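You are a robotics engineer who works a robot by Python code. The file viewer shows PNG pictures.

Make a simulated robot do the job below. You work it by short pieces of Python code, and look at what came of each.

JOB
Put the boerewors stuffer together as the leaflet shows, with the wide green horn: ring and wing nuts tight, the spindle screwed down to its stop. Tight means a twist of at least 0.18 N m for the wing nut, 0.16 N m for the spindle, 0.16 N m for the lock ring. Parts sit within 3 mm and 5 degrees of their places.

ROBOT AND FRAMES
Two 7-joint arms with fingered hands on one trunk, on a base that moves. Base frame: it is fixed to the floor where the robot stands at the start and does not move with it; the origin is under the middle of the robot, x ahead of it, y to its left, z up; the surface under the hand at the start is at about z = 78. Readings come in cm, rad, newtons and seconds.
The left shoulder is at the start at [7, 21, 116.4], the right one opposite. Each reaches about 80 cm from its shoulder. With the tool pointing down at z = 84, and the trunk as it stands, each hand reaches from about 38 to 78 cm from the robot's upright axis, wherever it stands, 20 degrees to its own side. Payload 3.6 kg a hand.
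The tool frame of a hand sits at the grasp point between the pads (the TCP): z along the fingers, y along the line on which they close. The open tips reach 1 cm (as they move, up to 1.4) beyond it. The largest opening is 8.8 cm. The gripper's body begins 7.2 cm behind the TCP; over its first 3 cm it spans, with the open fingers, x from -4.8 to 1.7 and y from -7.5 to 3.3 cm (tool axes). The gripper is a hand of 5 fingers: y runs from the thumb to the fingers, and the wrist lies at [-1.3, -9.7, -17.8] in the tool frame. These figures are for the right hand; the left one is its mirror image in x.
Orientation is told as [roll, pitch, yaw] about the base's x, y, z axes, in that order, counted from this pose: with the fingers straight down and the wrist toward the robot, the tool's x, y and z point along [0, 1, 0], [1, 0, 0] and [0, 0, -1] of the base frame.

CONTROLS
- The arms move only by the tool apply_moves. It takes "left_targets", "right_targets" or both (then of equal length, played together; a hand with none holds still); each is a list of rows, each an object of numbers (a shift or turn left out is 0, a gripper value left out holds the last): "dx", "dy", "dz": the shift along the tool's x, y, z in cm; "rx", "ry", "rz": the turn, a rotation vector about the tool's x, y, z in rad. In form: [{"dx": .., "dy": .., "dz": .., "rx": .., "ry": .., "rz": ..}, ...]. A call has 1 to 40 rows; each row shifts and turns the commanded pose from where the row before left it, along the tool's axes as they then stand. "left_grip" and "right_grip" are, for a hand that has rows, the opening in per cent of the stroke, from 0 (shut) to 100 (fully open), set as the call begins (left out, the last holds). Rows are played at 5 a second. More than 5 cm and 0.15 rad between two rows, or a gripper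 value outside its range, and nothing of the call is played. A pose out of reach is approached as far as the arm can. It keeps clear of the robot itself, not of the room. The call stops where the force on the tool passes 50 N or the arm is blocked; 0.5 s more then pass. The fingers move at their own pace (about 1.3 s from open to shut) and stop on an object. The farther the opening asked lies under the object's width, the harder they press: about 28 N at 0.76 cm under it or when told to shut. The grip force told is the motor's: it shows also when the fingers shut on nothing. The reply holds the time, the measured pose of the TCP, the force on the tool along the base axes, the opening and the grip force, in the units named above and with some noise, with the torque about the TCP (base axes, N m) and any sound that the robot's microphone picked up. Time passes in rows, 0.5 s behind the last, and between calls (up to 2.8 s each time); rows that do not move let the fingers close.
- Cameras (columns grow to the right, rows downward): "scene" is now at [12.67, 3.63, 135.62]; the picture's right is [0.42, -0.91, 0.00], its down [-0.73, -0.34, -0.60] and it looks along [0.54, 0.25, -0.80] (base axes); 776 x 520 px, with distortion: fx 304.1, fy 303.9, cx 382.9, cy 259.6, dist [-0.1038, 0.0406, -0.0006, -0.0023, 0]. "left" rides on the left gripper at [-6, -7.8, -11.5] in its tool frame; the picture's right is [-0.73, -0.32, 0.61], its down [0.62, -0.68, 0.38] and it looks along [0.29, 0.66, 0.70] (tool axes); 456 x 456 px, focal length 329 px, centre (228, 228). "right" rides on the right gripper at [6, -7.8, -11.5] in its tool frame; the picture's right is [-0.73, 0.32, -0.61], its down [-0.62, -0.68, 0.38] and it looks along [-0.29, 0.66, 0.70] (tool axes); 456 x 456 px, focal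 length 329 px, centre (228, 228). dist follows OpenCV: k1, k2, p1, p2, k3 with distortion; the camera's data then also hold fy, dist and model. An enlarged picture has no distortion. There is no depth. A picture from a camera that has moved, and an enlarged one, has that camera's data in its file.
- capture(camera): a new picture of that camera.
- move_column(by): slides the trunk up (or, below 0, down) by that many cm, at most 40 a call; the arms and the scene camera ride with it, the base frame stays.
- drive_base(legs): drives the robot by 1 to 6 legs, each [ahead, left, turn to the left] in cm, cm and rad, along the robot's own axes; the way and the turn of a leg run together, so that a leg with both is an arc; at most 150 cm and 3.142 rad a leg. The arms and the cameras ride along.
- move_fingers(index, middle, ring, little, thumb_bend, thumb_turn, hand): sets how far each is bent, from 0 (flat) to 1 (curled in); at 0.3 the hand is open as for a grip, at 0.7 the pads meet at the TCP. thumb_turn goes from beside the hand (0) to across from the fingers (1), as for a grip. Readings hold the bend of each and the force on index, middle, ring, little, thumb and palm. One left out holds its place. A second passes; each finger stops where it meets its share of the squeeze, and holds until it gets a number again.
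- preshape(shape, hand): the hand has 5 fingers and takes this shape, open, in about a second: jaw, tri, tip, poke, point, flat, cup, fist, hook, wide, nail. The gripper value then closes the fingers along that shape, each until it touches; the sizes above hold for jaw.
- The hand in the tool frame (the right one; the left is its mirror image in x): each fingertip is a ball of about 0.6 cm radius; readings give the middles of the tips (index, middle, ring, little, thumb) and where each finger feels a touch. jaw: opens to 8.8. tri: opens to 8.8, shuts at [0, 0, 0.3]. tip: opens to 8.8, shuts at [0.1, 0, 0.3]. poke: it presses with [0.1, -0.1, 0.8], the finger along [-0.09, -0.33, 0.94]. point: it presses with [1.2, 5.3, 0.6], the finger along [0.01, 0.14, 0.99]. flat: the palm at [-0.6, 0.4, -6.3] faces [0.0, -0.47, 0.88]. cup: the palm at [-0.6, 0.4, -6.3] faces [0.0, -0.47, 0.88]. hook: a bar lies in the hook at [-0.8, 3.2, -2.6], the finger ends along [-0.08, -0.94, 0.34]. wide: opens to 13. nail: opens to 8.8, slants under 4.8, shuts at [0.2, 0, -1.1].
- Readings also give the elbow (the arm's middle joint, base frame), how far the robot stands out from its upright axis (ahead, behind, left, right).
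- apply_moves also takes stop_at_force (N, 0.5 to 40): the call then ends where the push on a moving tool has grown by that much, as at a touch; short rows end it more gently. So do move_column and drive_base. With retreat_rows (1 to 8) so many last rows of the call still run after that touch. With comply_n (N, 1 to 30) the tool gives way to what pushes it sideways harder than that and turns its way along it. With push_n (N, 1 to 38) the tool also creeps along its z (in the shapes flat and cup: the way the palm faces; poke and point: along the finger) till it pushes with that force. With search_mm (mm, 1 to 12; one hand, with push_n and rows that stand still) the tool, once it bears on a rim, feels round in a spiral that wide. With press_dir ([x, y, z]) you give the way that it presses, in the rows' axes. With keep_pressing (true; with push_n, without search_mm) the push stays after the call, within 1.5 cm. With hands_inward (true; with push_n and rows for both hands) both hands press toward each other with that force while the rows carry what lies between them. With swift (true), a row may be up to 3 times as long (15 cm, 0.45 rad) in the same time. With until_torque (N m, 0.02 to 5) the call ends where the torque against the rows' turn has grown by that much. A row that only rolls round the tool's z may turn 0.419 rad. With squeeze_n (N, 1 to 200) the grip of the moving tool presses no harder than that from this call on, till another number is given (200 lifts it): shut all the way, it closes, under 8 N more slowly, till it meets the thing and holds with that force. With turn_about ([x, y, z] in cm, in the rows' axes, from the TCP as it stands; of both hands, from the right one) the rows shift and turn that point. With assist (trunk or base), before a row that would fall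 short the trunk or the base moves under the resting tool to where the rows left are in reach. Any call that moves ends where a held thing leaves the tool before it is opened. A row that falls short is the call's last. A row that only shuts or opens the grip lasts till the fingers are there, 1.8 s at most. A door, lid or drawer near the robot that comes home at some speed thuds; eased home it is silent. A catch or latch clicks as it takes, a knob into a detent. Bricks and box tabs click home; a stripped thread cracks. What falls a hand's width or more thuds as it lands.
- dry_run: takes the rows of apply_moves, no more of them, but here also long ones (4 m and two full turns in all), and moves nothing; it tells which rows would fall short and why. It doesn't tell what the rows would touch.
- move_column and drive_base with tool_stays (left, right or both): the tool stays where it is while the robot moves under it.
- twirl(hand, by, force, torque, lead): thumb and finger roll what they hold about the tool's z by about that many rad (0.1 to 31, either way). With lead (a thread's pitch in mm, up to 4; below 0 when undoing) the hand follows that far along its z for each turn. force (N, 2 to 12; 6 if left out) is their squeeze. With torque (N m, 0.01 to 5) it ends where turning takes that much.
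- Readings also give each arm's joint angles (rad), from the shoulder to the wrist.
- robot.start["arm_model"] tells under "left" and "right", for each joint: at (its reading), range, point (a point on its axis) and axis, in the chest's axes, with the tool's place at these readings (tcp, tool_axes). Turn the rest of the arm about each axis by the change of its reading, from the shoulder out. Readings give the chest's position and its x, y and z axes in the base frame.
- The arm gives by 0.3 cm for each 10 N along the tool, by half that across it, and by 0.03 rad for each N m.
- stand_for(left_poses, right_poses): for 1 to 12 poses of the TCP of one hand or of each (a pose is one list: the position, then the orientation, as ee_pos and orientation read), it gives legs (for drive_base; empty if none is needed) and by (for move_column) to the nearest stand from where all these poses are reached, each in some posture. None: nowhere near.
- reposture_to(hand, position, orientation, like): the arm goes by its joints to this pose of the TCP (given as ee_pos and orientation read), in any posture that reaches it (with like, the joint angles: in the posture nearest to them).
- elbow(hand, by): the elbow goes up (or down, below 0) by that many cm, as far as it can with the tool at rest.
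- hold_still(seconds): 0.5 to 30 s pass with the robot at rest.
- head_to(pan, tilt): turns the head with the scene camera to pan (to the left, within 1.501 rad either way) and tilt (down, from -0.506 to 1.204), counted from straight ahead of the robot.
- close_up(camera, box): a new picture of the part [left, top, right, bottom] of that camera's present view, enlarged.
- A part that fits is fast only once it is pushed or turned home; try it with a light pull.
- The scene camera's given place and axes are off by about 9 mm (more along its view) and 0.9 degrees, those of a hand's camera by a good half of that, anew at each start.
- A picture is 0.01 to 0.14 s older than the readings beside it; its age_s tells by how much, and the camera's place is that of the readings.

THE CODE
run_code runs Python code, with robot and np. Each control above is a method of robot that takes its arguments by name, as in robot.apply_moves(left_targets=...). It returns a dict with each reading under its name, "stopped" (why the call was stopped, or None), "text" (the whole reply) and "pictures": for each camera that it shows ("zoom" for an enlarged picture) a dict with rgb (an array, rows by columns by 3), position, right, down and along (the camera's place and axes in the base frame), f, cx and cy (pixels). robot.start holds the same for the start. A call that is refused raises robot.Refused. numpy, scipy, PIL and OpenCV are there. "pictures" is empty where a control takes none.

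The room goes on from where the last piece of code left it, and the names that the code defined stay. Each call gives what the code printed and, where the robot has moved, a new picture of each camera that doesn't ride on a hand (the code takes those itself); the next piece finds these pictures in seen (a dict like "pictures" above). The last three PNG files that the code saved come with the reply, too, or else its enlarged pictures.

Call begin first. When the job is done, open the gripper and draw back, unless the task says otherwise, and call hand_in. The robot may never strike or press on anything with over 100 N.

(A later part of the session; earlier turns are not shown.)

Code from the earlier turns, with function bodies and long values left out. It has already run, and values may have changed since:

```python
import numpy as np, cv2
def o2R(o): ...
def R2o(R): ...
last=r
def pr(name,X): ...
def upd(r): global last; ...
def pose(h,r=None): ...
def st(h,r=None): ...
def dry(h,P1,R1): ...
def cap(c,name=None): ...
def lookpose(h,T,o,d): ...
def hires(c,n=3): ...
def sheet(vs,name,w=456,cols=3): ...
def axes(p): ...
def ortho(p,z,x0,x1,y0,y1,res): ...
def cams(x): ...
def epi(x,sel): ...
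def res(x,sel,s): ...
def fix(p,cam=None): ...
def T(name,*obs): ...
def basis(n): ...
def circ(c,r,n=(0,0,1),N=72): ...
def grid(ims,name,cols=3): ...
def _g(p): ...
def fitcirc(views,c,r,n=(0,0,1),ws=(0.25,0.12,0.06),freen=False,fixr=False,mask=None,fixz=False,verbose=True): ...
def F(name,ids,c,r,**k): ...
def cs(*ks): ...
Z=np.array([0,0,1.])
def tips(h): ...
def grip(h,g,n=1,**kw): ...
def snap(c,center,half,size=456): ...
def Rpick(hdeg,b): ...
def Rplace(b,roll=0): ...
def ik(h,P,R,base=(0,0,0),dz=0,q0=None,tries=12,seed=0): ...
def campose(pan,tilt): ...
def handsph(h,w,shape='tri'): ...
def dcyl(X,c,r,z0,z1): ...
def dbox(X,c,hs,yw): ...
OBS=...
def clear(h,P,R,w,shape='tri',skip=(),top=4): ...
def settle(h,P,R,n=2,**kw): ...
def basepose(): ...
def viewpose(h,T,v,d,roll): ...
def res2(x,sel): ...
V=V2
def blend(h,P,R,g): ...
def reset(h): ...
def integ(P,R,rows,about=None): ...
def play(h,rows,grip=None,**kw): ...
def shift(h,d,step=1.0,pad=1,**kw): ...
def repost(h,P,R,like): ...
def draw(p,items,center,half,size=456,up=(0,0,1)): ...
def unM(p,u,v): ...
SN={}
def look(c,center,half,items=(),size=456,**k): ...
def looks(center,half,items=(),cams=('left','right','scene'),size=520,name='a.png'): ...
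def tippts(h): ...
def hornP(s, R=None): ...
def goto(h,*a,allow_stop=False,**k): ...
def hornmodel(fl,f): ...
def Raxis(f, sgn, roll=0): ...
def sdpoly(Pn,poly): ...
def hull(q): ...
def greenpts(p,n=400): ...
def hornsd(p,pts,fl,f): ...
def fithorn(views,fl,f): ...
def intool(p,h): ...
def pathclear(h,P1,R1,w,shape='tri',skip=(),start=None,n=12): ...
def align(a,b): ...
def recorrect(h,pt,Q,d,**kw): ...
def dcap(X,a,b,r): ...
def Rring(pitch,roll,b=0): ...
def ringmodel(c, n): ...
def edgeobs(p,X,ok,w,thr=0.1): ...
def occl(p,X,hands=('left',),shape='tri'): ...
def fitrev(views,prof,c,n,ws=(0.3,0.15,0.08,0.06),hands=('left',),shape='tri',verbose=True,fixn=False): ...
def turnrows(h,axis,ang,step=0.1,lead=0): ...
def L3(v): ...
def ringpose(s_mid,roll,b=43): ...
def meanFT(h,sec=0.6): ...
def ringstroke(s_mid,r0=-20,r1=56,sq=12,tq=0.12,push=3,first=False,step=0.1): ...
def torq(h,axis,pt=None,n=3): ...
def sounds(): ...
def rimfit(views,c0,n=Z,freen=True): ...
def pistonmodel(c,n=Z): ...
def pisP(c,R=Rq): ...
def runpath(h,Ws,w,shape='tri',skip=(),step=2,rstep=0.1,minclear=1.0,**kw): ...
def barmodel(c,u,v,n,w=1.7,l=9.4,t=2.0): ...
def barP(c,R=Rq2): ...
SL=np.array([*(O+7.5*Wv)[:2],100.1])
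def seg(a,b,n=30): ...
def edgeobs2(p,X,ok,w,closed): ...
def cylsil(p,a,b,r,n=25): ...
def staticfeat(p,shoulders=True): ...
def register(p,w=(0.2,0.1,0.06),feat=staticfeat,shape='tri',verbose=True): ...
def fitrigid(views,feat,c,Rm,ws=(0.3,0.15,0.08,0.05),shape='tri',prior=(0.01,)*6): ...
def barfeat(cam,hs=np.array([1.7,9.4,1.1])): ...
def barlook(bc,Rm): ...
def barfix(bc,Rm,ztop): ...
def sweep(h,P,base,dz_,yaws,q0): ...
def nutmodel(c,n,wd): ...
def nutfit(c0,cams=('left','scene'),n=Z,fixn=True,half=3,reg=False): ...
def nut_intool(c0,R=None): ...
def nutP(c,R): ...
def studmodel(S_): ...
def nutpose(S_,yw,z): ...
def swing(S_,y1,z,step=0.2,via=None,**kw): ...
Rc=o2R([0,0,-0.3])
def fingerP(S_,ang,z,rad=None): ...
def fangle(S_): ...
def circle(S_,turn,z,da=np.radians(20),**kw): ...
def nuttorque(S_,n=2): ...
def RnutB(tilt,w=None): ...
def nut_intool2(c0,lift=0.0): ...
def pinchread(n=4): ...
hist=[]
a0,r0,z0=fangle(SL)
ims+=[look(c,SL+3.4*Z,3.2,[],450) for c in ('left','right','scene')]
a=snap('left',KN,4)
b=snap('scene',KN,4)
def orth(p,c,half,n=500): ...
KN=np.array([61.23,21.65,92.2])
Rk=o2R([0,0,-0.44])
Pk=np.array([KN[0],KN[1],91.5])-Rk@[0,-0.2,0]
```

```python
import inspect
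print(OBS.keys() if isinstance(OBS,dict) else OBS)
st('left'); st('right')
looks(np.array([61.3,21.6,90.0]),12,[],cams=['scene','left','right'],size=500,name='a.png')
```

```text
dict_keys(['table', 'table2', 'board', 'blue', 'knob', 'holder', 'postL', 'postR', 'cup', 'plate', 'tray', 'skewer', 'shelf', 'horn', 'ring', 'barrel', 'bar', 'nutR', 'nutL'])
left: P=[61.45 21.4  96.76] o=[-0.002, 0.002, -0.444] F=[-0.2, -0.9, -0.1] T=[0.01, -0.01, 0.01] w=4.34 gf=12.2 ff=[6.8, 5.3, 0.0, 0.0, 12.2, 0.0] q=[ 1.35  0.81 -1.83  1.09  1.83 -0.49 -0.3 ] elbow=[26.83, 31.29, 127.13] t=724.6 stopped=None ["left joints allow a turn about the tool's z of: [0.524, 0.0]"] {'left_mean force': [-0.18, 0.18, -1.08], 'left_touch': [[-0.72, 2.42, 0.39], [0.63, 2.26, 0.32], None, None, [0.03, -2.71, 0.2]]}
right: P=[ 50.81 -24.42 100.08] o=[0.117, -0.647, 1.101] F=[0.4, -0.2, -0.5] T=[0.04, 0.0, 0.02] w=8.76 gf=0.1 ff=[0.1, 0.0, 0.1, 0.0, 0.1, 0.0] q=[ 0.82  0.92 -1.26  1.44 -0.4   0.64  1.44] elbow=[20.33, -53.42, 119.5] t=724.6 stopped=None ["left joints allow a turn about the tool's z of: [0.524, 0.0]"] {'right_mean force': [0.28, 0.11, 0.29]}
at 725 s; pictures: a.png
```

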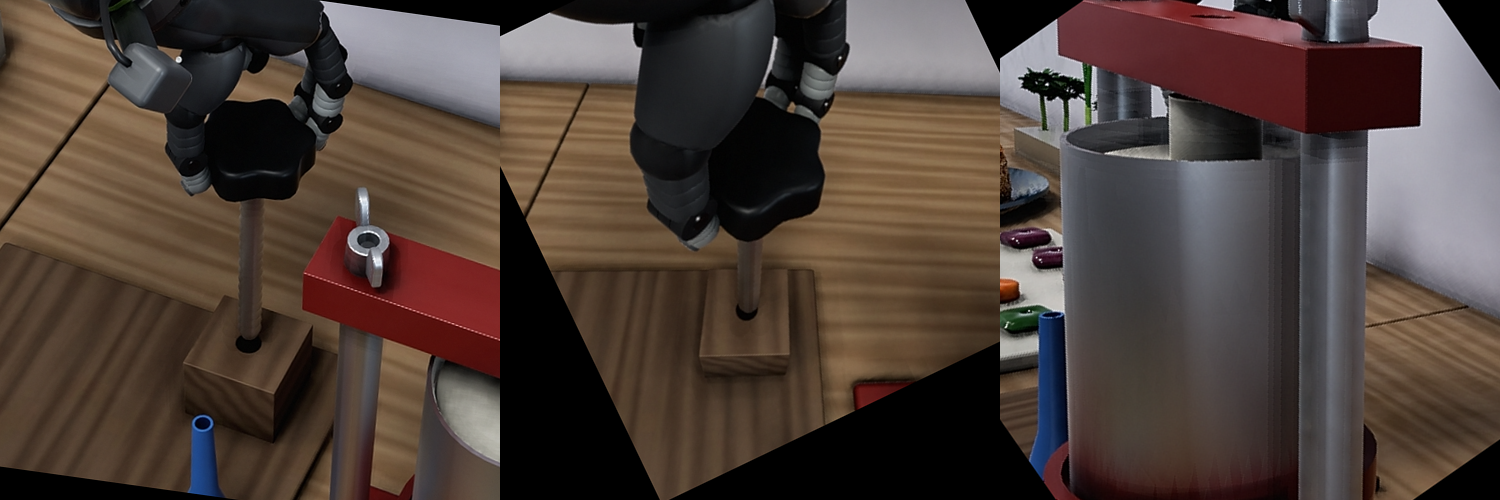

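```python
OBS.pop('knob',None)
P0,R0=pose('left')
print(P0,R2o(R0))
Rh=o2R([0,0,-0.44])
Ws=[(np.array([61.4,21.5,100.0]),Rh),(np.array([58,25,103.0]),Rh),(np.array([48,25,105.0]),Rh),(np.array([46,22,112.0]),Rh),(np.array([46,18,118.0]),Rh),(np.array([53.85,4.4,118.0]),Rh)]
for P,R in Ws:
    print(P, clear('left',P,R,4.3,'tri'))
    try: print(dry('left',P,R))
    except Exception as e: print(e)
print(OBS['shelf'])
```

```text
[61.45 21.4  96.76] [0. 0. 0.]
[ 61.4  21.5 100. ] [('shelf', 1.89, 31), ('bar', 8.69, 1), ('nutL', 8.77, 18), ('postL', 10.11, 2)]
every row is in reach
left fingertips at the last pose, as now bent (base frame): [[63.4, 19.7, 99.7], [64.0, 21.1, 99.7], [61.9, 23.6, 105.5], [62.2, 24.6, 105.9], [58.5, 22.9, 99.7]]
[ 58.  25. 103.] [('shelf', 4.64, 30), ('bar', 8.88, 1), ('nutL', 8.93, 2), ('postL', 10.39, 1)]
every row is in reach
left fingertips at the last pose, as now bent (base frame): [[58.9, 21.3, 102.7], [59.4, 22.7, 102.7], [57.3, 25.3, 108.5], [57.6, 26.2, 108.9], [53.9, 24.5, 102.6]]
[ 48.  25. 105.] [('nutL', 7.97, 1), ('bar', 8.67, 1), ('postL', 9.61, 1), ('shelf', 11.58, 26)]
every row is in reach
left fingertips at the last pose, as now bent (base frame): [[49.8, 17.0, 104.6], [50.4, 18.4, 104.6], [48.2, 21.0, 110.4], [48.6, 21.9, 110.8], [44.9, 20.2, 104.6]]
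[ 46.  22. 112.] [('nutL', 9.78, 0), ('bar', 11.22, 0), ('postL', 11.76, 0), ('shelf', 12.94, 26)]
every row is in reach
left fingertips at the last pose, as now bent (base frame): [[49.3, 13.5, 111.6], [49.8, 14.9, 111.6], [47.7, 17.4, 117.4], [48.0, 18.4, 117.8], [44.4, 16.7, 111.6]]
[ 46.  18. 118.] [('nutL', 13.31, 5), ('shelf', 13.94, 16), ('postL', 15.16, 5), ('bar', 15.31, 5)]
every row is in reach
left fingertips at the last pose, as now bent (base frame): [[50.9, 9.9, 117.6], [51.5, 11.3, 117.6], [49.4, 13.8, 123.4], [49.7, 14.7, 123.8], [46.0, 13.0, 117.6]]
[ 53.85   4.4  118.  ] [('shelf', 7.55, 16), ('nutL', 12.87, 10), ('nutR', 12.87, 0), ('postR', 14.64, 0)]
every row is in reach
left fingertips at the last pose, as now bent (base frame): [[63.9, 0.9, 117.7], [64.4, 2.3, 117.7], [62.3, 4.9, 123.5], [62.6, 5.8, 123.9], [59.0, 4.1, 117.6]]
<function <lambda> at 0x7f1c8f4aede0>
at 725 s; pictures: scene
```

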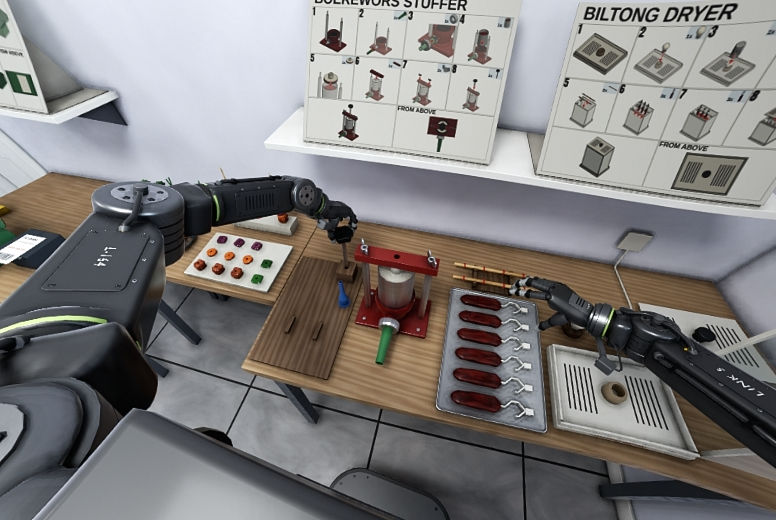

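```python
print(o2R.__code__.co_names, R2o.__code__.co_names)
import types
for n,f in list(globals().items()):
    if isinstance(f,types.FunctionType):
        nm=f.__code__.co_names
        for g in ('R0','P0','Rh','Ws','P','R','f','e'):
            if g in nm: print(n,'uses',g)
R0=np.array([[0,1,0],[1,0,0],[0,0,-1.]])
print(pose('left')[0],R2o(pose('left')[1]))
```

```text
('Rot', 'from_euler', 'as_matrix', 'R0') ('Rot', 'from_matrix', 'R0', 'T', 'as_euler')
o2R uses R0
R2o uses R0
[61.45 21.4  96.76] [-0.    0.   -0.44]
at 725 s; pictures: none, as the robot has not moved
```

```python
Rh=o2R([0,0,-0.44])
print(np.round(Rh,3),np.round(pose('left')[1],3))
WS=[(np.array([61.4,21.5,98.5]),Rh),(np.array([58,25,102.0]),Rh),(np.array([48,25,105.0]),Rh),(np.array([46,22,112.0]),Rh),(np.array([46,18,118.0]),Rh),(np.array([53.85,4.4,118.0]),Rh)]
for P_,R_ in WS:
    print(P_, clear('left',P_,R_,4.3,'tri'))
    try: print(dry('left',P_,R_))
    except Exception as e: print(e)
for yw in [70,45,20,0,-30,-60,-90,-110]:
    for z in [118,112,108]:
        R_=o2R([0,0,np.radians(yw)]); P_=np.array([53.85,4.4,z])
        print(yw,z,clear('left',P_,R_,4.3,'tri',top=2),ik('left',P_,R_) if 0 else '')
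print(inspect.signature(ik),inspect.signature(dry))
```

```text
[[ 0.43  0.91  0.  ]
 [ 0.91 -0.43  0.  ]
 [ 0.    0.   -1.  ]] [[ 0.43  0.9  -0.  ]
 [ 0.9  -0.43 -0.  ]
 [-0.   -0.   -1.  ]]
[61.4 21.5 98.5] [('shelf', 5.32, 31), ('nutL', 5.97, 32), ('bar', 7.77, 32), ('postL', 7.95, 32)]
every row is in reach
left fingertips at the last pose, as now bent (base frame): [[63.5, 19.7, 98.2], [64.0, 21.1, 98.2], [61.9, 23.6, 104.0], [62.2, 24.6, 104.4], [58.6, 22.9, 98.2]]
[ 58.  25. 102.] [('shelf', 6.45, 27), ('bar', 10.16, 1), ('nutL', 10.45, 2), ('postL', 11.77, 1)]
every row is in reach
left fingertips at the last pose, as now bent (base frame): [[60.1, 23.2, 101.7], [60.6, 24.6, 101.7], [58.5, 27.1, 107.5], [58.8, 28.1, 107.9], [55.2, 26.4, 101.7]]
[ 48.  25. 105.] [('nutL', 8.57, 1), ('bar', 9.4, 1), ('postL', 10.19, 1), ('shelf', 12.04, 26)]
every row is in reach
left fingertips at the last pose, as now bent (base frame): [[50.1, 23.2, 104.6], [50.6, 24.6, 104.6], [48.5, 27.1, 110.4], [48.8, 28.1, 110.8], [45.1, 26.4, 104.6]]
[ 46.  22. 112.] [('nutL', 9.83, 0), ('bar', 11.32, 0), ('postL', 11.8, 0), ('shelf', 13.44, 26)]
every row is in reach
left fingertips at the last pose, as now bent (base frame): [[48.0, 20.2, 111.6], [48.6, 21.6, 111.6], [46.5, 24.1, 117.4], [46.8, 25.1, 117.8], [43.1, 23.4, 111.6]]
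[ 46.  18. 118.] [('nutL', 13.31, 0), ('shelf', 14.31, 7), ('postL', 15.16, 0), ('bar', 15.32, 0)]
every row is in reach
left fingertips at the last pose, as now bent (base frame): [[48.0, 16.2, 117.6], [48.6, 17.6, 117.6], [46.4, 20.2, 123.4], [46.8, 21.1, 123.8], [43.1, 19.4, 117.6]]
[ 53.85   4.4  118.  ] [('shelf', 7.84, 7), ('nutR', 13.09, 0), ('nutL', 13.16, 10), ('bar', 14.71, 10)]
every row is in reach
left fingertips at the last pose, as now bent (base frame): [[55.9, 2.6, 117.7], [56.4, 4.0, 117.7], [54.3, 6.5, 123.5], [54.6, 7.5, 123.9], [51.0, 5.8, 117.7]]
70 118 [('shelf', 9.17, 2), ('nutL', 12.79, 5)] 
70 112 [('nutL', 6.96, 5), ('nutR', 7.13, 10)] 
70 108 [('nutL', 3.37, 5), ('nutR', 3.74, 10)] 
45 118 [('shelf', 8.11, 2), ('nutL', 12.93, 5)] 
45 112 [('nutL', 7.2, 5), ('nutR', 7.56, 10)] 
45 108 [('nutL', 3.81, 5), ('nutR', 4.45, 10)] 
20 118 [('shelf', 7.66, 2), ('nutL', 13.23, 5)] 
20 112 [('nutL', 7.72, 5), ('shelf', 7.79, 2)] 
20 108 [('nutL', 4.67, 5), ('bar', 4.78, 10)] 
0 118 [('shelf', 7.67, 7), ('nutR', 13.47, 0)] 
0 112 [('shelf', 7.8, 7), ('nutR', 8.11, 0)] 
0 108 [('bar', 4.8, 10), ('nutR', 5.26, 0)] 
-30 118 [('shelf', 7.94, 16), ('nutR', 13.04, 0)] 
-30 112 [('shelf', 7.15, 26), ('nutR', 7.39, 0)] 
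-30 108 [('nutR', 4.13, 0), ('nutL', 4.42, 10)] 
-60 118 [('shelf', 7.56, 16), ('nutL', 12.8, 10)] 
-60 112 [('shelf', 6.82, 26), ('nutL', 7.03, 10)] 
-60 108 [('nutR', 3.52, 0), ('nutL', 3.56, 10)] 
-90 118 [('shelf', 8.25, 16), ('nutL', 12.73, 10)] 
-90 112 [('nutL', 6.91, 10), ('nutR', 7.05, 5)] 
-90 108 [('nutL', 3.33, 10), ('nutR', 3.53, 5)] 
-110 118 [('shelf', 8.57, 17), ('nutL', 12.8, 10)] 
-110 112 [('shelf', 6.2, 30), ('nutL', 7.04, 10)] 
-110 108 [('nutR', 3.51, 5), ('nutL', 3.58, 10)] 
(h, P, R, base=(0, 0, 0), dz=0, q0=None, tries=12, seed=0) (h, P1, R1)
at 725 s; pictures: scene
```

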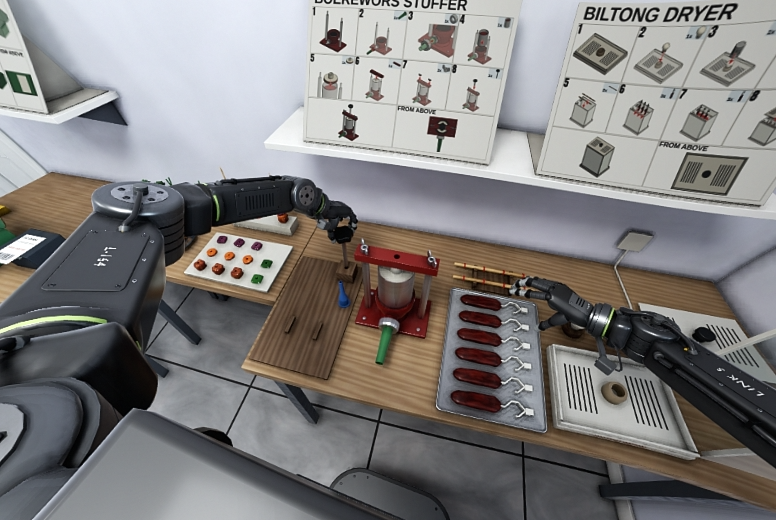

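```python
for P_,R_ in WS[:3]:
    goto('left',P_,R_,step=1.2,quiet=True)
    st('left')
looks(np.array([48,25,98.0]),10,[],cams=['scene','left','right'],size=500,name='a.png')
for dz in (0,7):
  for z in (117,112,108):
    out=[]
    for yw in [70,45,20,0,-30,-60,-90,-110]:
        r_=ik('left',np.array([53.85,4.4,z]),o2R([0,0,np.radians(yw)]),dz=dz,tries=4)
        out.append((yw,r_))
    print(dz,z,out[0])
    break
  break
```

```text
left: P=[61.38 21.59 98.64] o=[-0.002, 0.0, -0.444] F=[0.3, 0.8, -1.6] T=[0.02, -0.02, -0.03] w=4.34 gf=11.7 ff=[6.8, 5.4, 0.0, 0.1, 12.2, 0.0] q=[ 1.39  0.84 -1.84  1.14  1.79 -0.52 -0.26] elbow=[26.72, 32.35, 128.18] t=725.5 stopped=None ["left joints allow a turn about the tool's z of: [0.698, 0.0]"] {'left_touch': [[-0.67, 2.27, 0.44], [0.61, 2.31, 0.29], None, None, [-0.05, -2.68, 0.29]]}
left: P=[ 58.06  24.95 101.9 ] o=[-0.003, 0.001, -0.443] F=[0.0, -0.1, -1.7] T=[-0.01, -0.04, -0.01] w=4.34 gf=11.7 ff=[6.8, 5.5, 0.0, 0.1, 12.1, 0.0] q=[ 1.49  1.02 -1.88  1.33  1.77 -0.56 -0.24] elbow=[23.12, 35.81, 130.83] t=727.1 stopped=None ["left joints allow a turn about the tool's z of: [0.873, 0.0]"] {'left_touch': [[-0.72, 2.29, 0.37], [0.63, 2.32, 0.25], None, None, [-0.03, -2.7, 0.27]]}
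left: P=[ 47.97  24.92 105.06] o=[0.001, 0.0, -0.443] F=[0.3, -0.2, -1.4] T=[-0.02, 0.02, 0.0] w=4.34 gf=12.1 ff=[6.8, 5.4, 0.1, 0.0, 12.0, 0.0] q=[ 1.62  1.35 -1.96  1.83  1.45 -0.6   0.07] elbow=[14.05, 40.14, 132.49] t=729.6 stopped=None ["left joints allow a turn about the tool's z of: [1.396, -2.269]"] {'left_touch': [[-0.74, 2.33, 0.4], [0.56, 2.39, 0.25], None, None, [0.01, -2.63, 0.37]]}
0 117 (70, [])
at 730 s; pictures: scene, a.png
```

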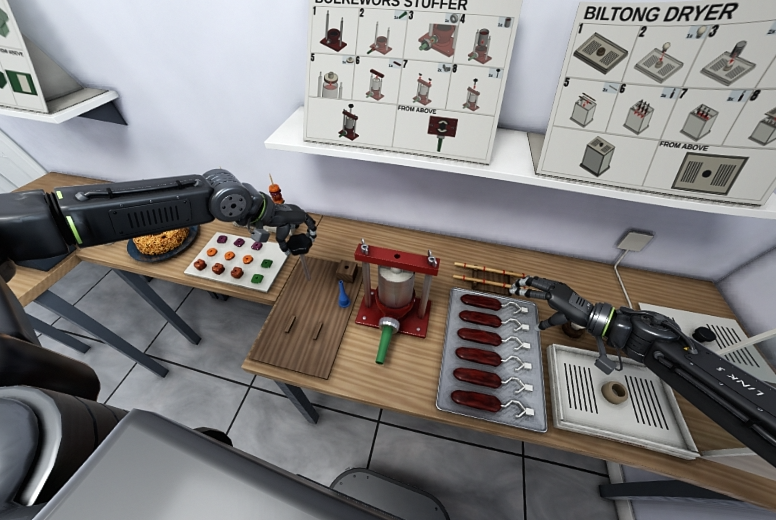

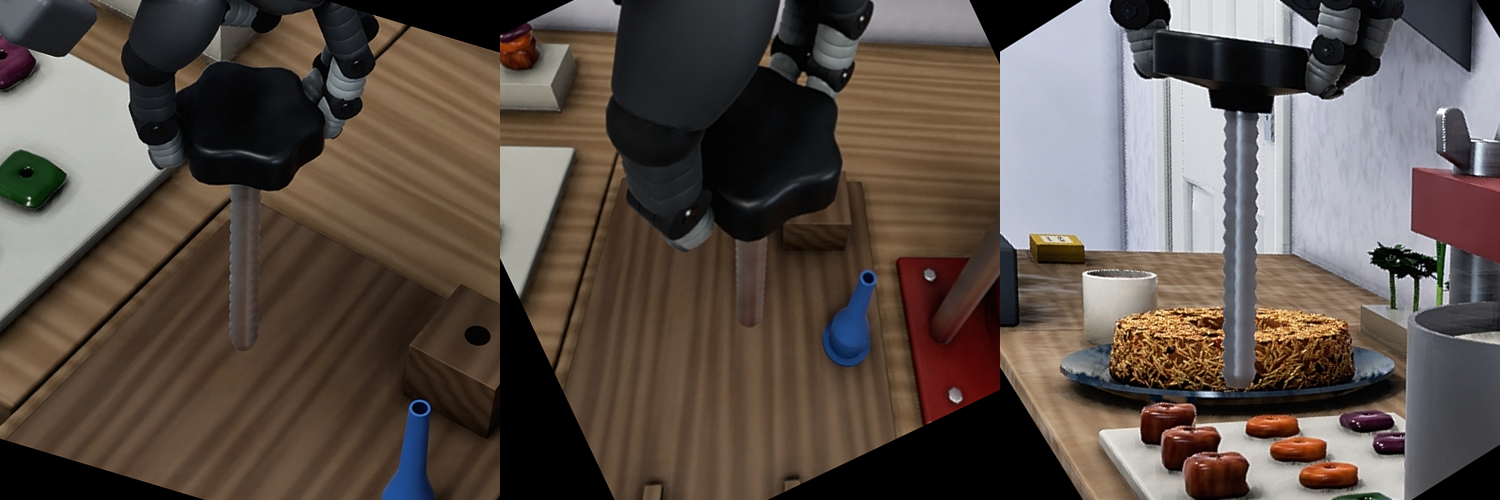

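```python
Pl,Rl=pose('left')
cen=Pl+Rl@np.array([0,-0.19,0])
its=[circ(cen+Z*0.7,2.76,Z,40),circ(cen-Z*1.05,2.76,Z,40),circ(cen-Z*13.3,0.6,Z,20),circ(cen-Z*6,0.6,Z,20)]
looks(cen-Z*6,8.5,its,cams=['scene','left','right'],size=760,name='a.png')
print(SN['right']['position'],SN['right']['down'],SN['right']['right'])
```

```text
[ 40.77 -34.74 105.52] [ 0.39 -0.5  -0.77] [ 0.67 -0.41  0.61]
at 730 s; pictures: none, as the robot has not moved
```

```python
looks(cen-Z*6,8.5,its,cams=['scene','left','right'],size=640,name='b.png')
import os; print(os.path.getsize('b.png'),os.path.getsize('a.png'),os.getcwd())
```

```text
1347699 1756760 /workdir/runs/start0
at 730 s; pictures: b.png
```

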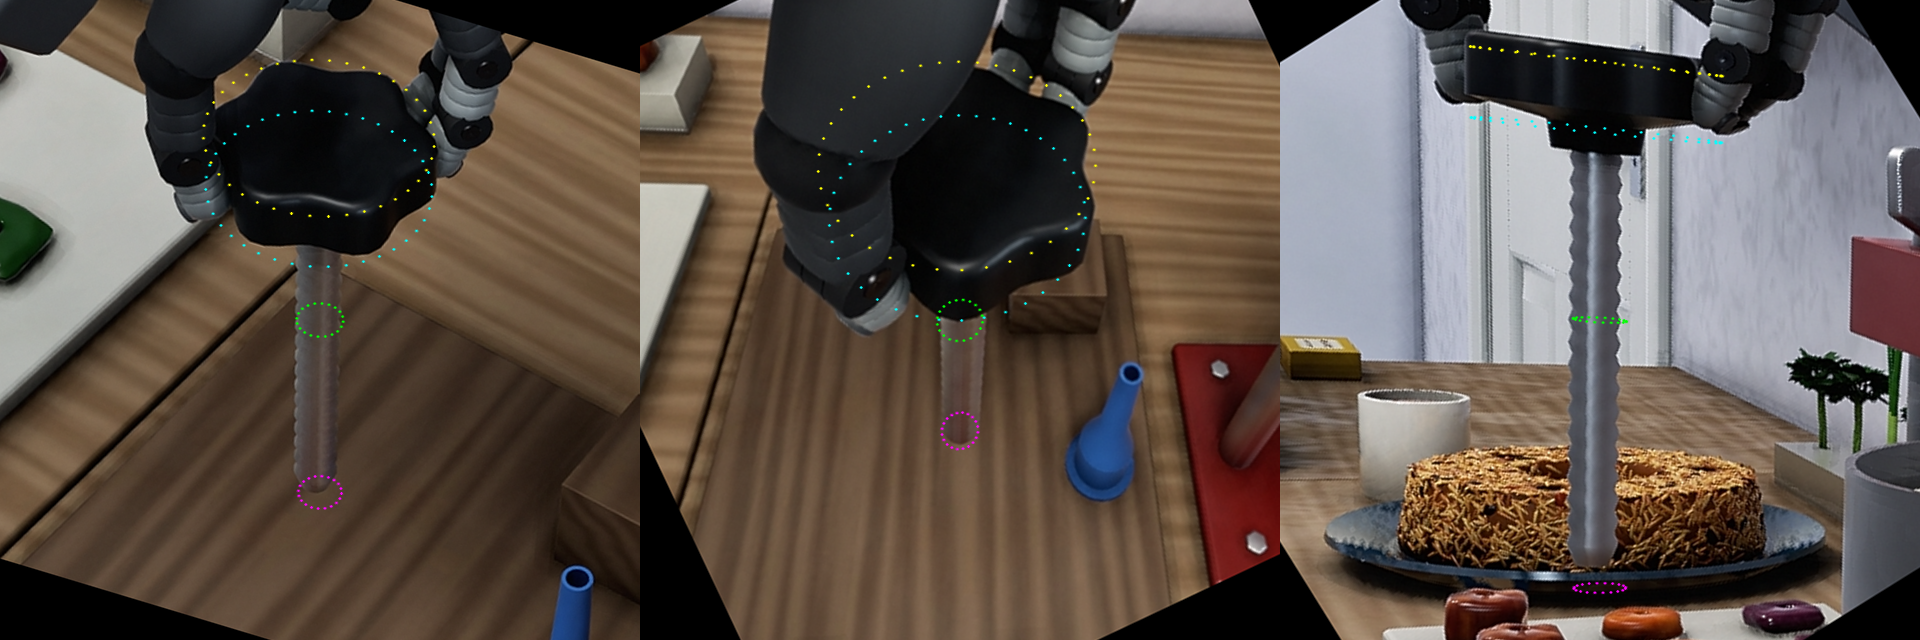

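```python
HC=np.array([53.85,4.38,102.3])
def sp_pose(xy,yw,z,off=(0,-0.19)):
    R_=o2R([0,0,yw]); P_=np.array([xy[0],xy[1],z])-R_@np.array([off[0],off[1],0]); return P_,R_
Wl=[(np.array([46,22,112.0]),Rh),(np.array([46,18,119.0]),Rh),(np.array([46,6,119.0]),Rh),sp_pose(HC,-0.44,118.0)]
for P_,R_ in Wl:
    goto('left',P_,R_,step=1.5,quiet=True)
    st('left')
Pl,Rl=pose('left')
cen=Pl+Rl@np.array([0,-0.19,0])
its=[circ(cen+Z*0.85,2.76,Z,40),circ(cen-Z*12.7,0.6,Z,20),circ(HC,0.66,Z,20)]
looks(np.array([53.85,4.4,109]),11,its,cams=['scene','left','right'],size=600,name='b.png')
```

```text
left: P=[ 45.86  22.08 111.88] o=[0.001, 0.0, -0.441] F=[0.3, -0.4, -0.9] T=[-0.02, 0.03, -0.01] w=4.31 gf=12.0 ff=[7.1, 5.1, 0.1, 0.0, 11.7, 0.0] q=[ 1.73  1.42 -1.85  2.01  1.42 -0.81  0.2 ] elbow=[11.55, 41.12, 133.49] t=731.2 stopped=None ["left joints allow a turn about the tool's z of: [1.571, -1.745]"] {'left_touch': [[-0.55, 2.35, 0.36], [0.66, 2.34, 0.4], None, None, [-0.02, -2.72, 0.29]]}
left: P=[ 46.01  17.89 118.99] o=[0.001, 0.0, -0.443] F=[-1.0, 0.2, -1.2] T=[-0.01, 0.02, -0.03] w=4.31 gf=12.0 ff=[7.1, 5.1, 0.0, 0.0, 11.7, 0.0] q=[ 1.88  1.34 -1.79  2.08  1.47 -0.99  0.34] elbow=[14.08, 40.33, 135.63] t=732.9 stopped=None ["left joints allow a turn about the tool's z of: [1.396, -1.745]"] {'left_touch': [[-0.53, 2.34, 0.22], [0.61, 2.26, 0.38], None, None, [-0.05, -2.73, 0.36]]}
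left: P=[ 46.01   6.08 119.02] o=[0.001, 0.002, -0.443] F=[1.4, 0.7, -1.8] T=[-0.01, 0.04, 0.03] w=4.31 gf=11.8 ff=[7.2, 5.3, 0.1, 0.0, 11.6, 0.1] q=[ 1.88  1.03 -1.79  2.16  1.28 -1.03  0.8 ] elbow=[21.93, 36.05, 137.77] t=735.7 stopped=None ["left joints allow a turn about the tool's z of: [1.92, -2.094]"] {'left_touch': [[-0.58, 2.45, 0.28], [0.6, 2.32, 0.45], None, None, [0.05, -2.67, 0.35]]}
left: P=[ 54.08   4.54 117.96] o=[0.004, 0.001, -0.435] F=[0.5, -0.6, -1.2] T=[-0.01, 0.02, -0.03] w=4.28 gf=12.3 ff=[6.9, 5.8, 0.0, 0.0, 12.2, 0.0] q=[ 1.8   0.84 -1.78  1.83  1.32 -0.96  0.67] elbow=[26.75, 31.93, 137.81] t=737.6 stopped=None ["left joints allow a turn about the tool's z of: [1.396, -1.745]"] {'left_touch': [[-0.65, 2.31, 0.28], [0.58, 2.26, 0.36], None, None, [0.12, -2.72, 0.35]]}
at 738 s; pictures: scene, b.png
```

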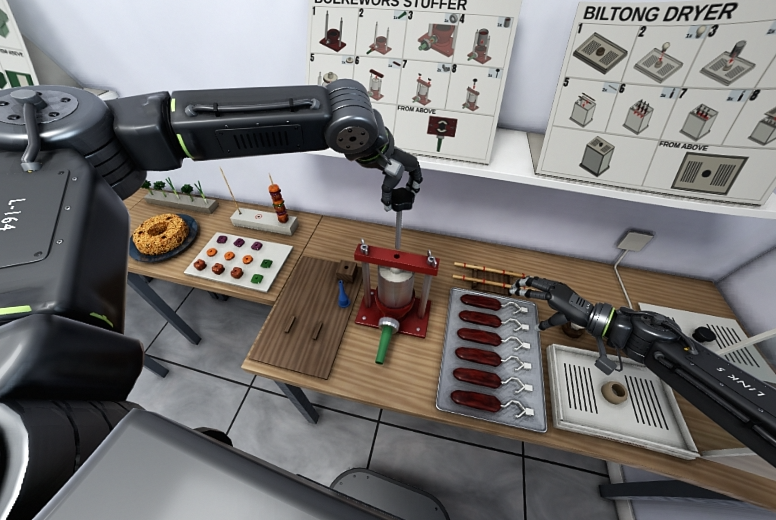

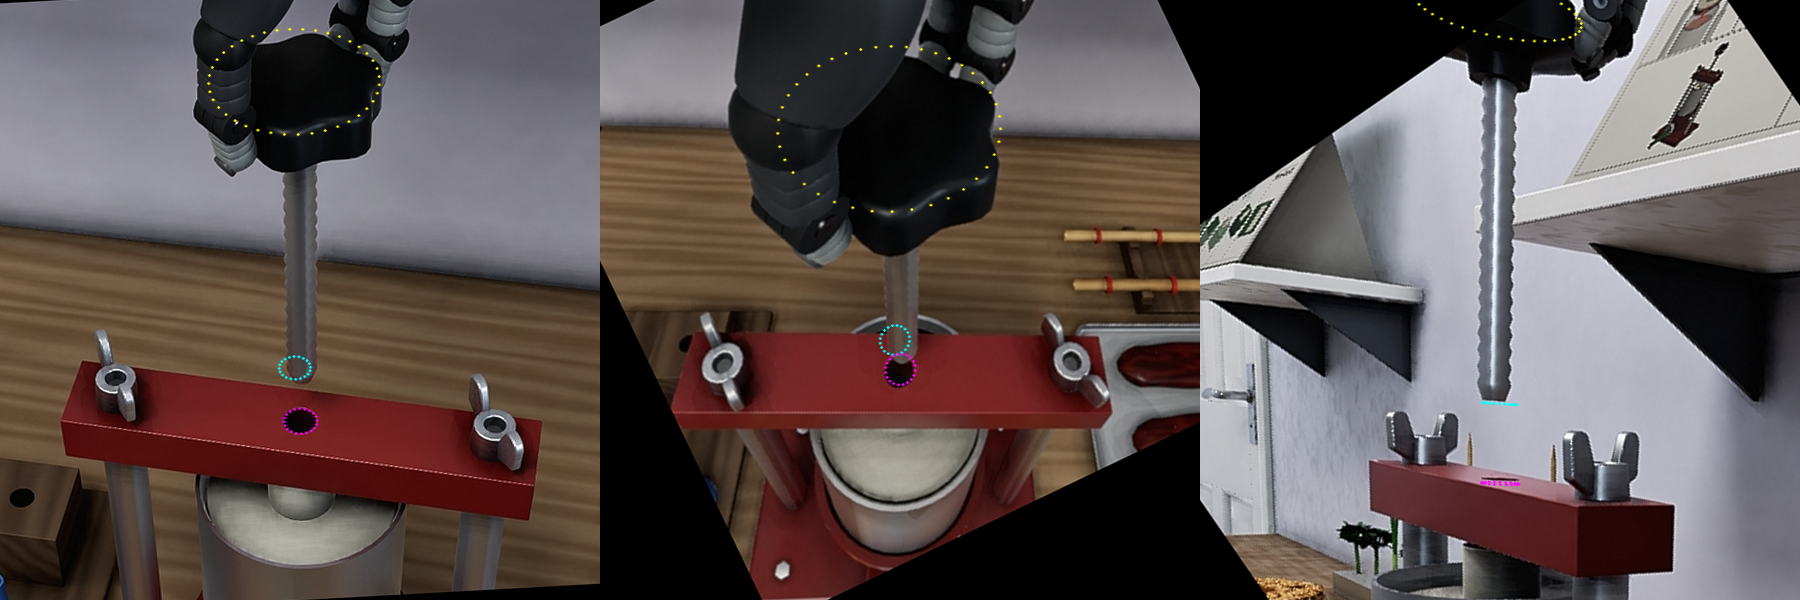

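```python
P_,R_=sp_pose(HC,1.15,117.0)
print(dry('left',*sp_pose(HC,0.35,117.5)))
Pl,Rl=pose('left')
Wl=[sp_pose(HC,y_,z_) for y_,z_ in [(0.0,117.8),(0.4,117.5),(0.8,117.2),(1.15,117.0)]]
for P_,R_ in Wl:
    goto('left',P_,R_,step=1.0,rstep=0.1,quiet=True,pad=0)
st('left')
Pl,Rl=pose('left')
cen=Pl+Rl@np.array([0,-0.19,0])
its=[circ(cen+Z*0.85,2.76,Z,40),circ(cen-Z*12.7,0.6,Z,20),circ(HC,0.66,Z,20)]
looks(np.array([53.85,4.4,109]),11,its,cams=['scene','left','right'],size=600,name='b.png')
looks(np.array([53.85,4.4,103.5]),3.5,its,cams=['scene','left','right'],size=600,name='c.png')
```

```text
every row is in reach
left fingertips at the last pose, as now bent (base frame): [[56.8, 4.5, 117.2], [56.2, 5.9, 117.1], [52.9, 6.1, 123.0], [52.5, 7.0, 123.4], [51.1, 3.3, 117.2]]
left: P=[ 54.     4.61 117.06] o=[0.002, -0.002, 1.148] F=[0.5, 0.0, -2.3] T=[-0.01, 0.02, 0.01] w=4.28 gf=12.0 ff=[6.0, 5.9, 0.0, 0.1, 11.5, 0.0] q=[ 2.19  0.19 -2.41  1.57  1.73 -1.37  2.27] elbow=[30.67, 15.22, 148.96] t=744.1 stopped=None ["left joints allow a turn about the tool's z of: [3.142, -0.349]"] {'left_touch': [[-0.65, 2.37, 0.45], [0.61, 2.25, 0.38], None, None, [-0.02, -2.62, 0.38]]}
at 744 s; pictures: scene, b.png, c.png
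```

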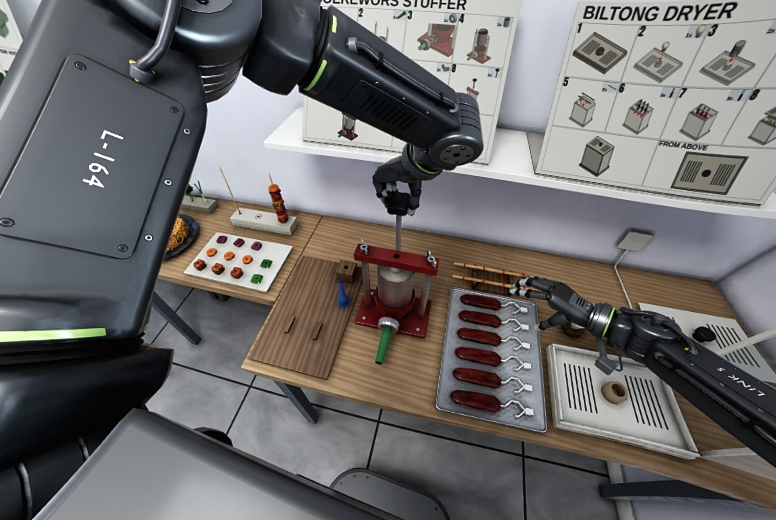

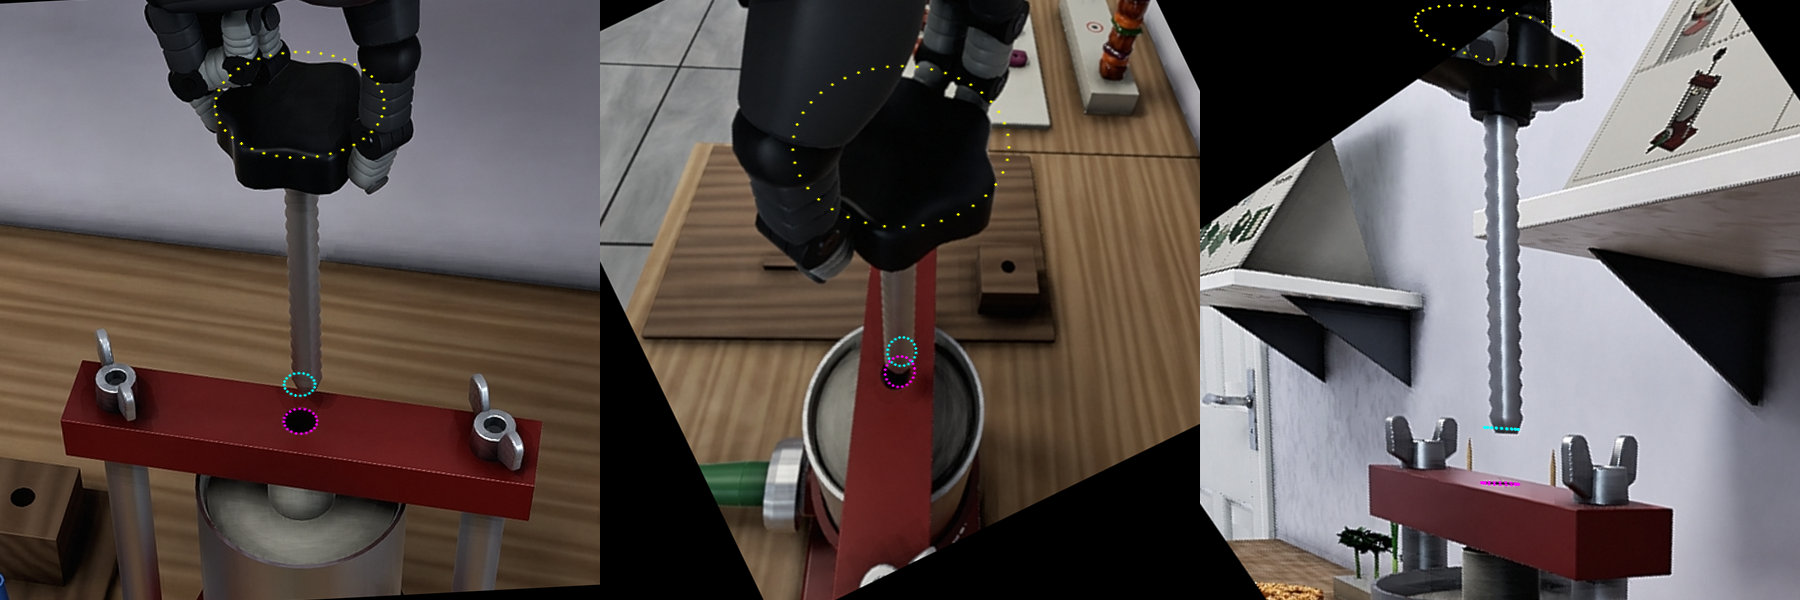

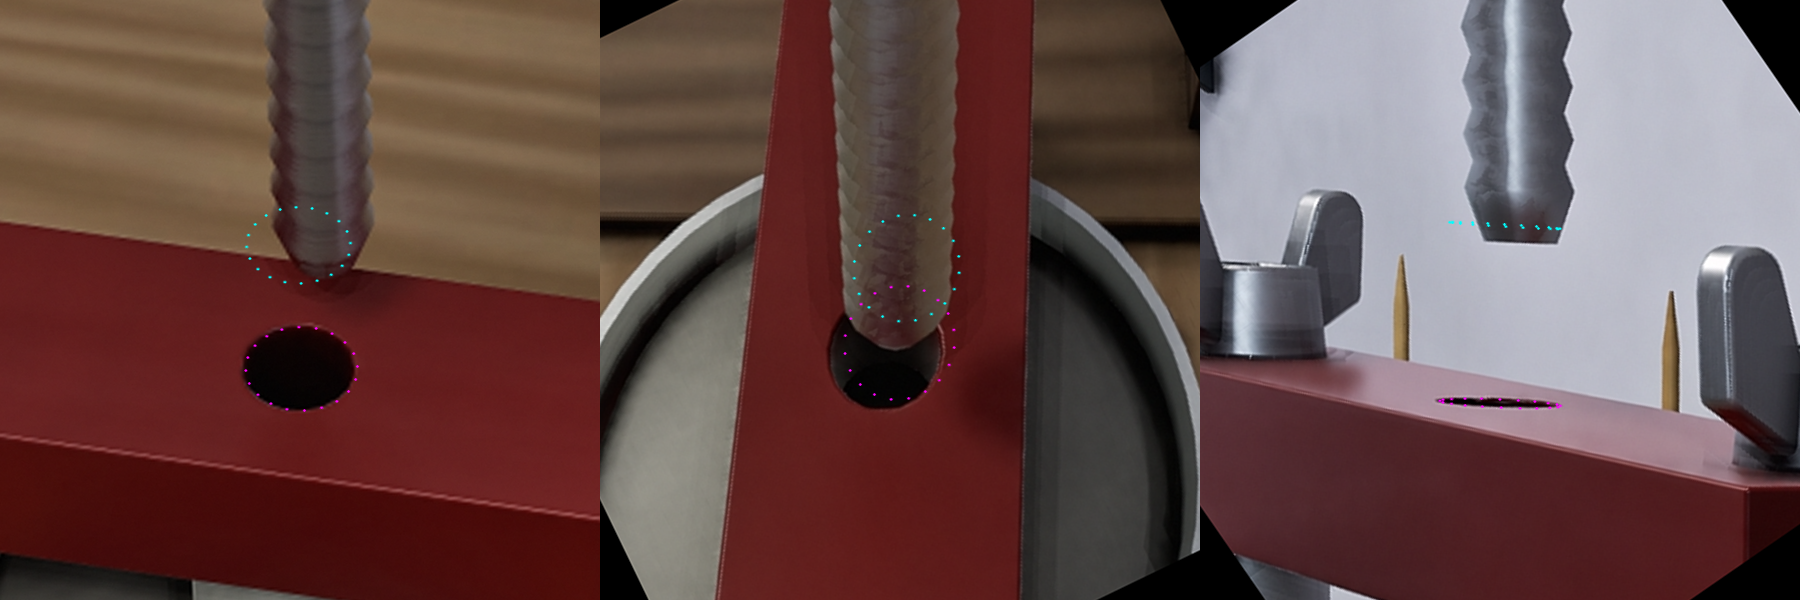

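```python
a_=np.array([0.0185,-0.014,-1]); a_/=np.linalg.norm(a_)
Q_=align(a_,-Z)
Pl,Rl=pose('left')
goto('left',Pl+np.array([0.05,0.07,-1.2]),Q_@Rl,step=0.5,quiet=True,pad=1)
st('left')
its=[circ(HC,0.66,Z,20),np.array([HC+Z*k for k in np.arange(0,13,0.5)])]
looks(np.array([53.85,4.4,108]),8,its,cams=['scene','left','right'],size=600,name='b.png')
looks(np.array([53.85,4.4,103]),2.5,its,cams=['scene','left','right'],size=600,name='c.png')
```

```text
left: P=[ 54.08   4.74 115.77] o=[0.023, -0.005, 1.151] F=[0.4, 0.2, 0.1] T=[0.01, 0.0, 0.01] w=4.28 gf=12.1 ff=[6.1, 5.9, 0.1, 0.0, 11.4, 0.1] q=[ 2.16  0.18 -2.41  1.55  1.72 -1.38  2.26] elbow=[31.09, 14.65, 148.34] t=745.2 stopped=None ["left joints allow a turn about the tool's z of: [3.142, -0.175]"] {'left_touch': [[-0.51, 2.41, 0.33], [0.54, 2.37, 0.4], None, None, [0.05, -2.71, 0.27]]}
at 745 s; pictures: scene, b.png, c.png
```

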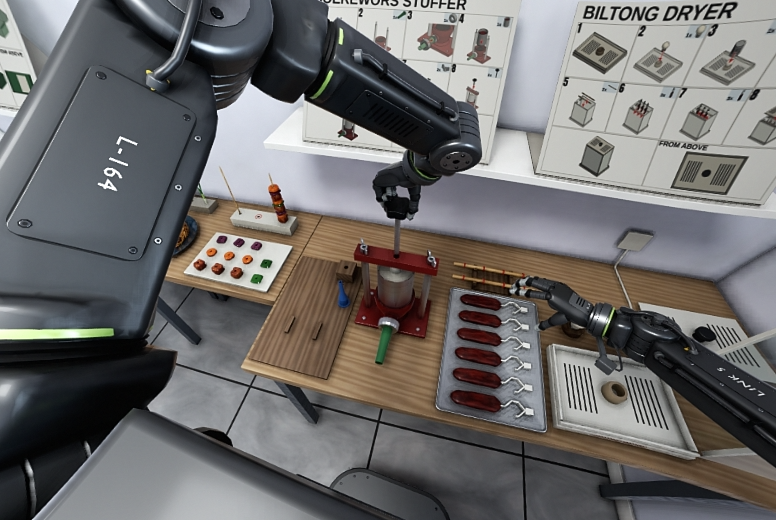

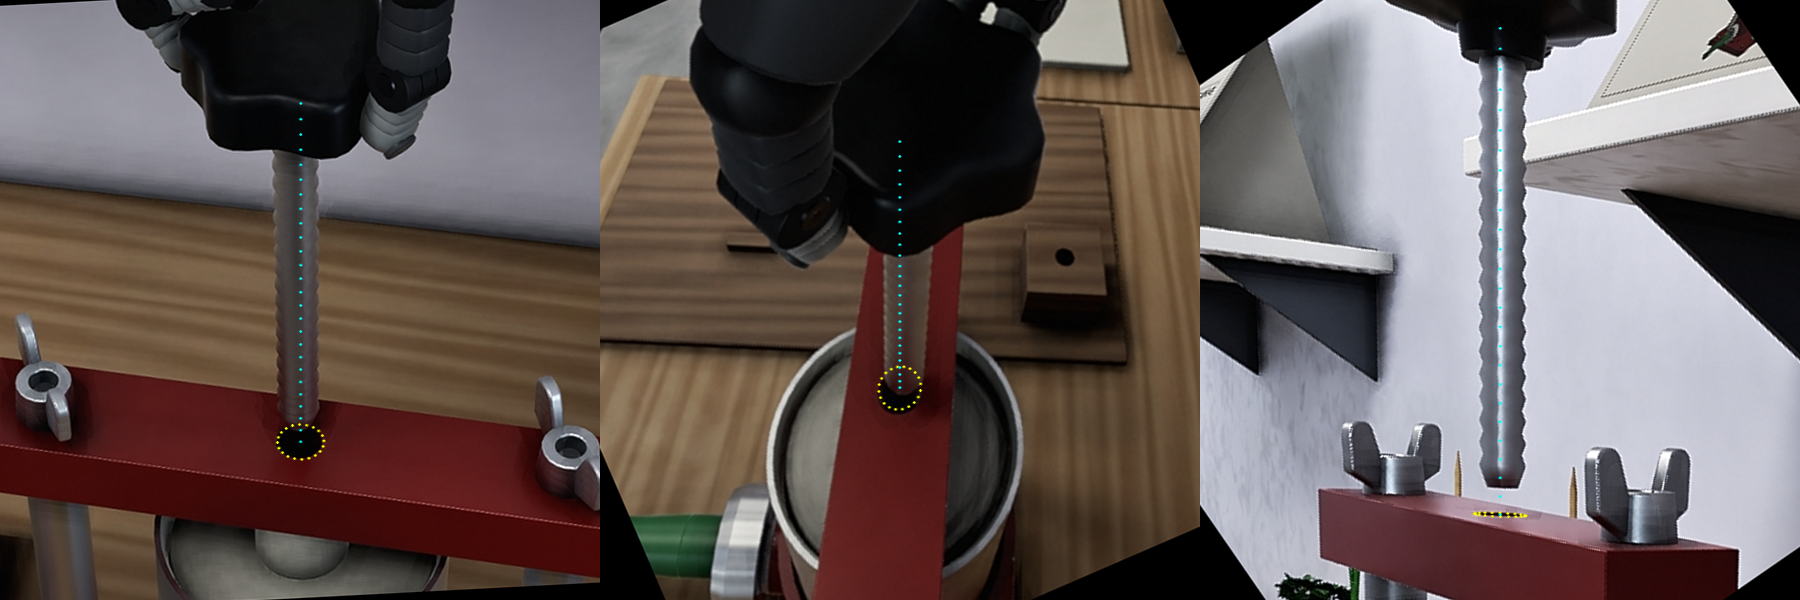

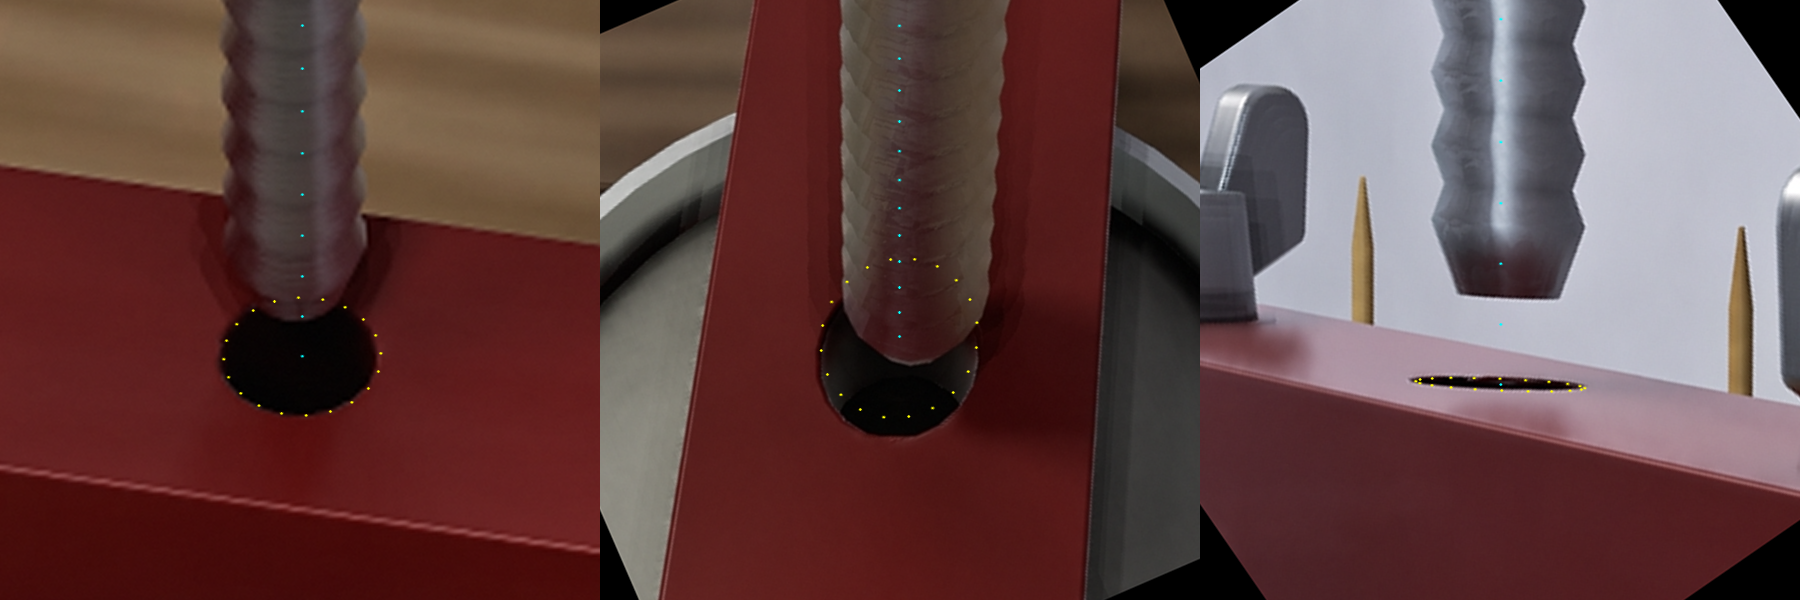

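```python
Pl,Rl=pose('left')
goto('left',Pl+np.array([-0.12,-0.08,-0.2]),Rl,step=0.5,quiet=True,pad=1)
st('left')
Pl,Rl=pose('left')
r=goto('left',Pl+np.array([0,0,-1.6]),Rl,step=0.1,quiet=True,pad=0,allow_stop=True,stop_at_force=3)
st('left'); print(sounds())
looks(np.array([53.85,4.4,108]),8,its,cams=['scene','left','right'],size=600,name='b.png')
looks(np.array([53.85,4.4,102]),3,its,cams=['scene','left','right'],size=600,name='c.png')
```

```text
left: P=[ 53.93   4.65 115.68] o=[0.021, -0.008, 1.15] F=[-0.7, -0.3, -0.9] T=[-0.01, 0.0, 0.0] w=4.28 gf=11.6 ff=[6.0, 6.0, 0.1, 0.0, 11.6, 0.0] q=[ 2.15  0.17 -2.41  1.56  1.72 -1.37  2.27] elbow=[31.0, 14.44, 147.88] t=745.7 stopped=None ["left joints allow a turn about the tool's z of: [3.142, -0.175]"] {'left_touch': [[-0.56, 2.26, 0.34], [0.65, 2.33, 0.41], None, None, [-0.03, -2.71, 0.32]]}
left: P=[ 53.88   4.63 115.18] o=[0.021, -0.008, 1.15] F=[-0.4, -2.2, -2.5] T=[0.02, -0.02, -0.01] w=4.29 gf=12.2 ff=[5.8, 5.3, 0.0, 0.1, 12.3, 0.0] q=[ 2.15  0.17 -2.42  1.56  1.71 -1.37  2.28] elbow=[31.07, 14.74, 147.65] t=747.3 stopped=stopped in row 6 (left hand): the force on the tool changed by as much as was asked; the commanded pose now lies on the row's line, as far along as the tool got ["left joints allow a turn about the tool's z of: [1.571, -0.175]", "stopped in row 6 (left hand): the force on the tool changed by as much as was asked; the commanded pose now lies on the row's line, as far along as the tool got"] {'left_touch': [[-0.7, 2.25, 0.39], [0.61, 2.26, 0.45], None, None, [0.02, -2.69, 0.38]]}
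[]
at 747 s; pictures: scene, b.png, c.png
```

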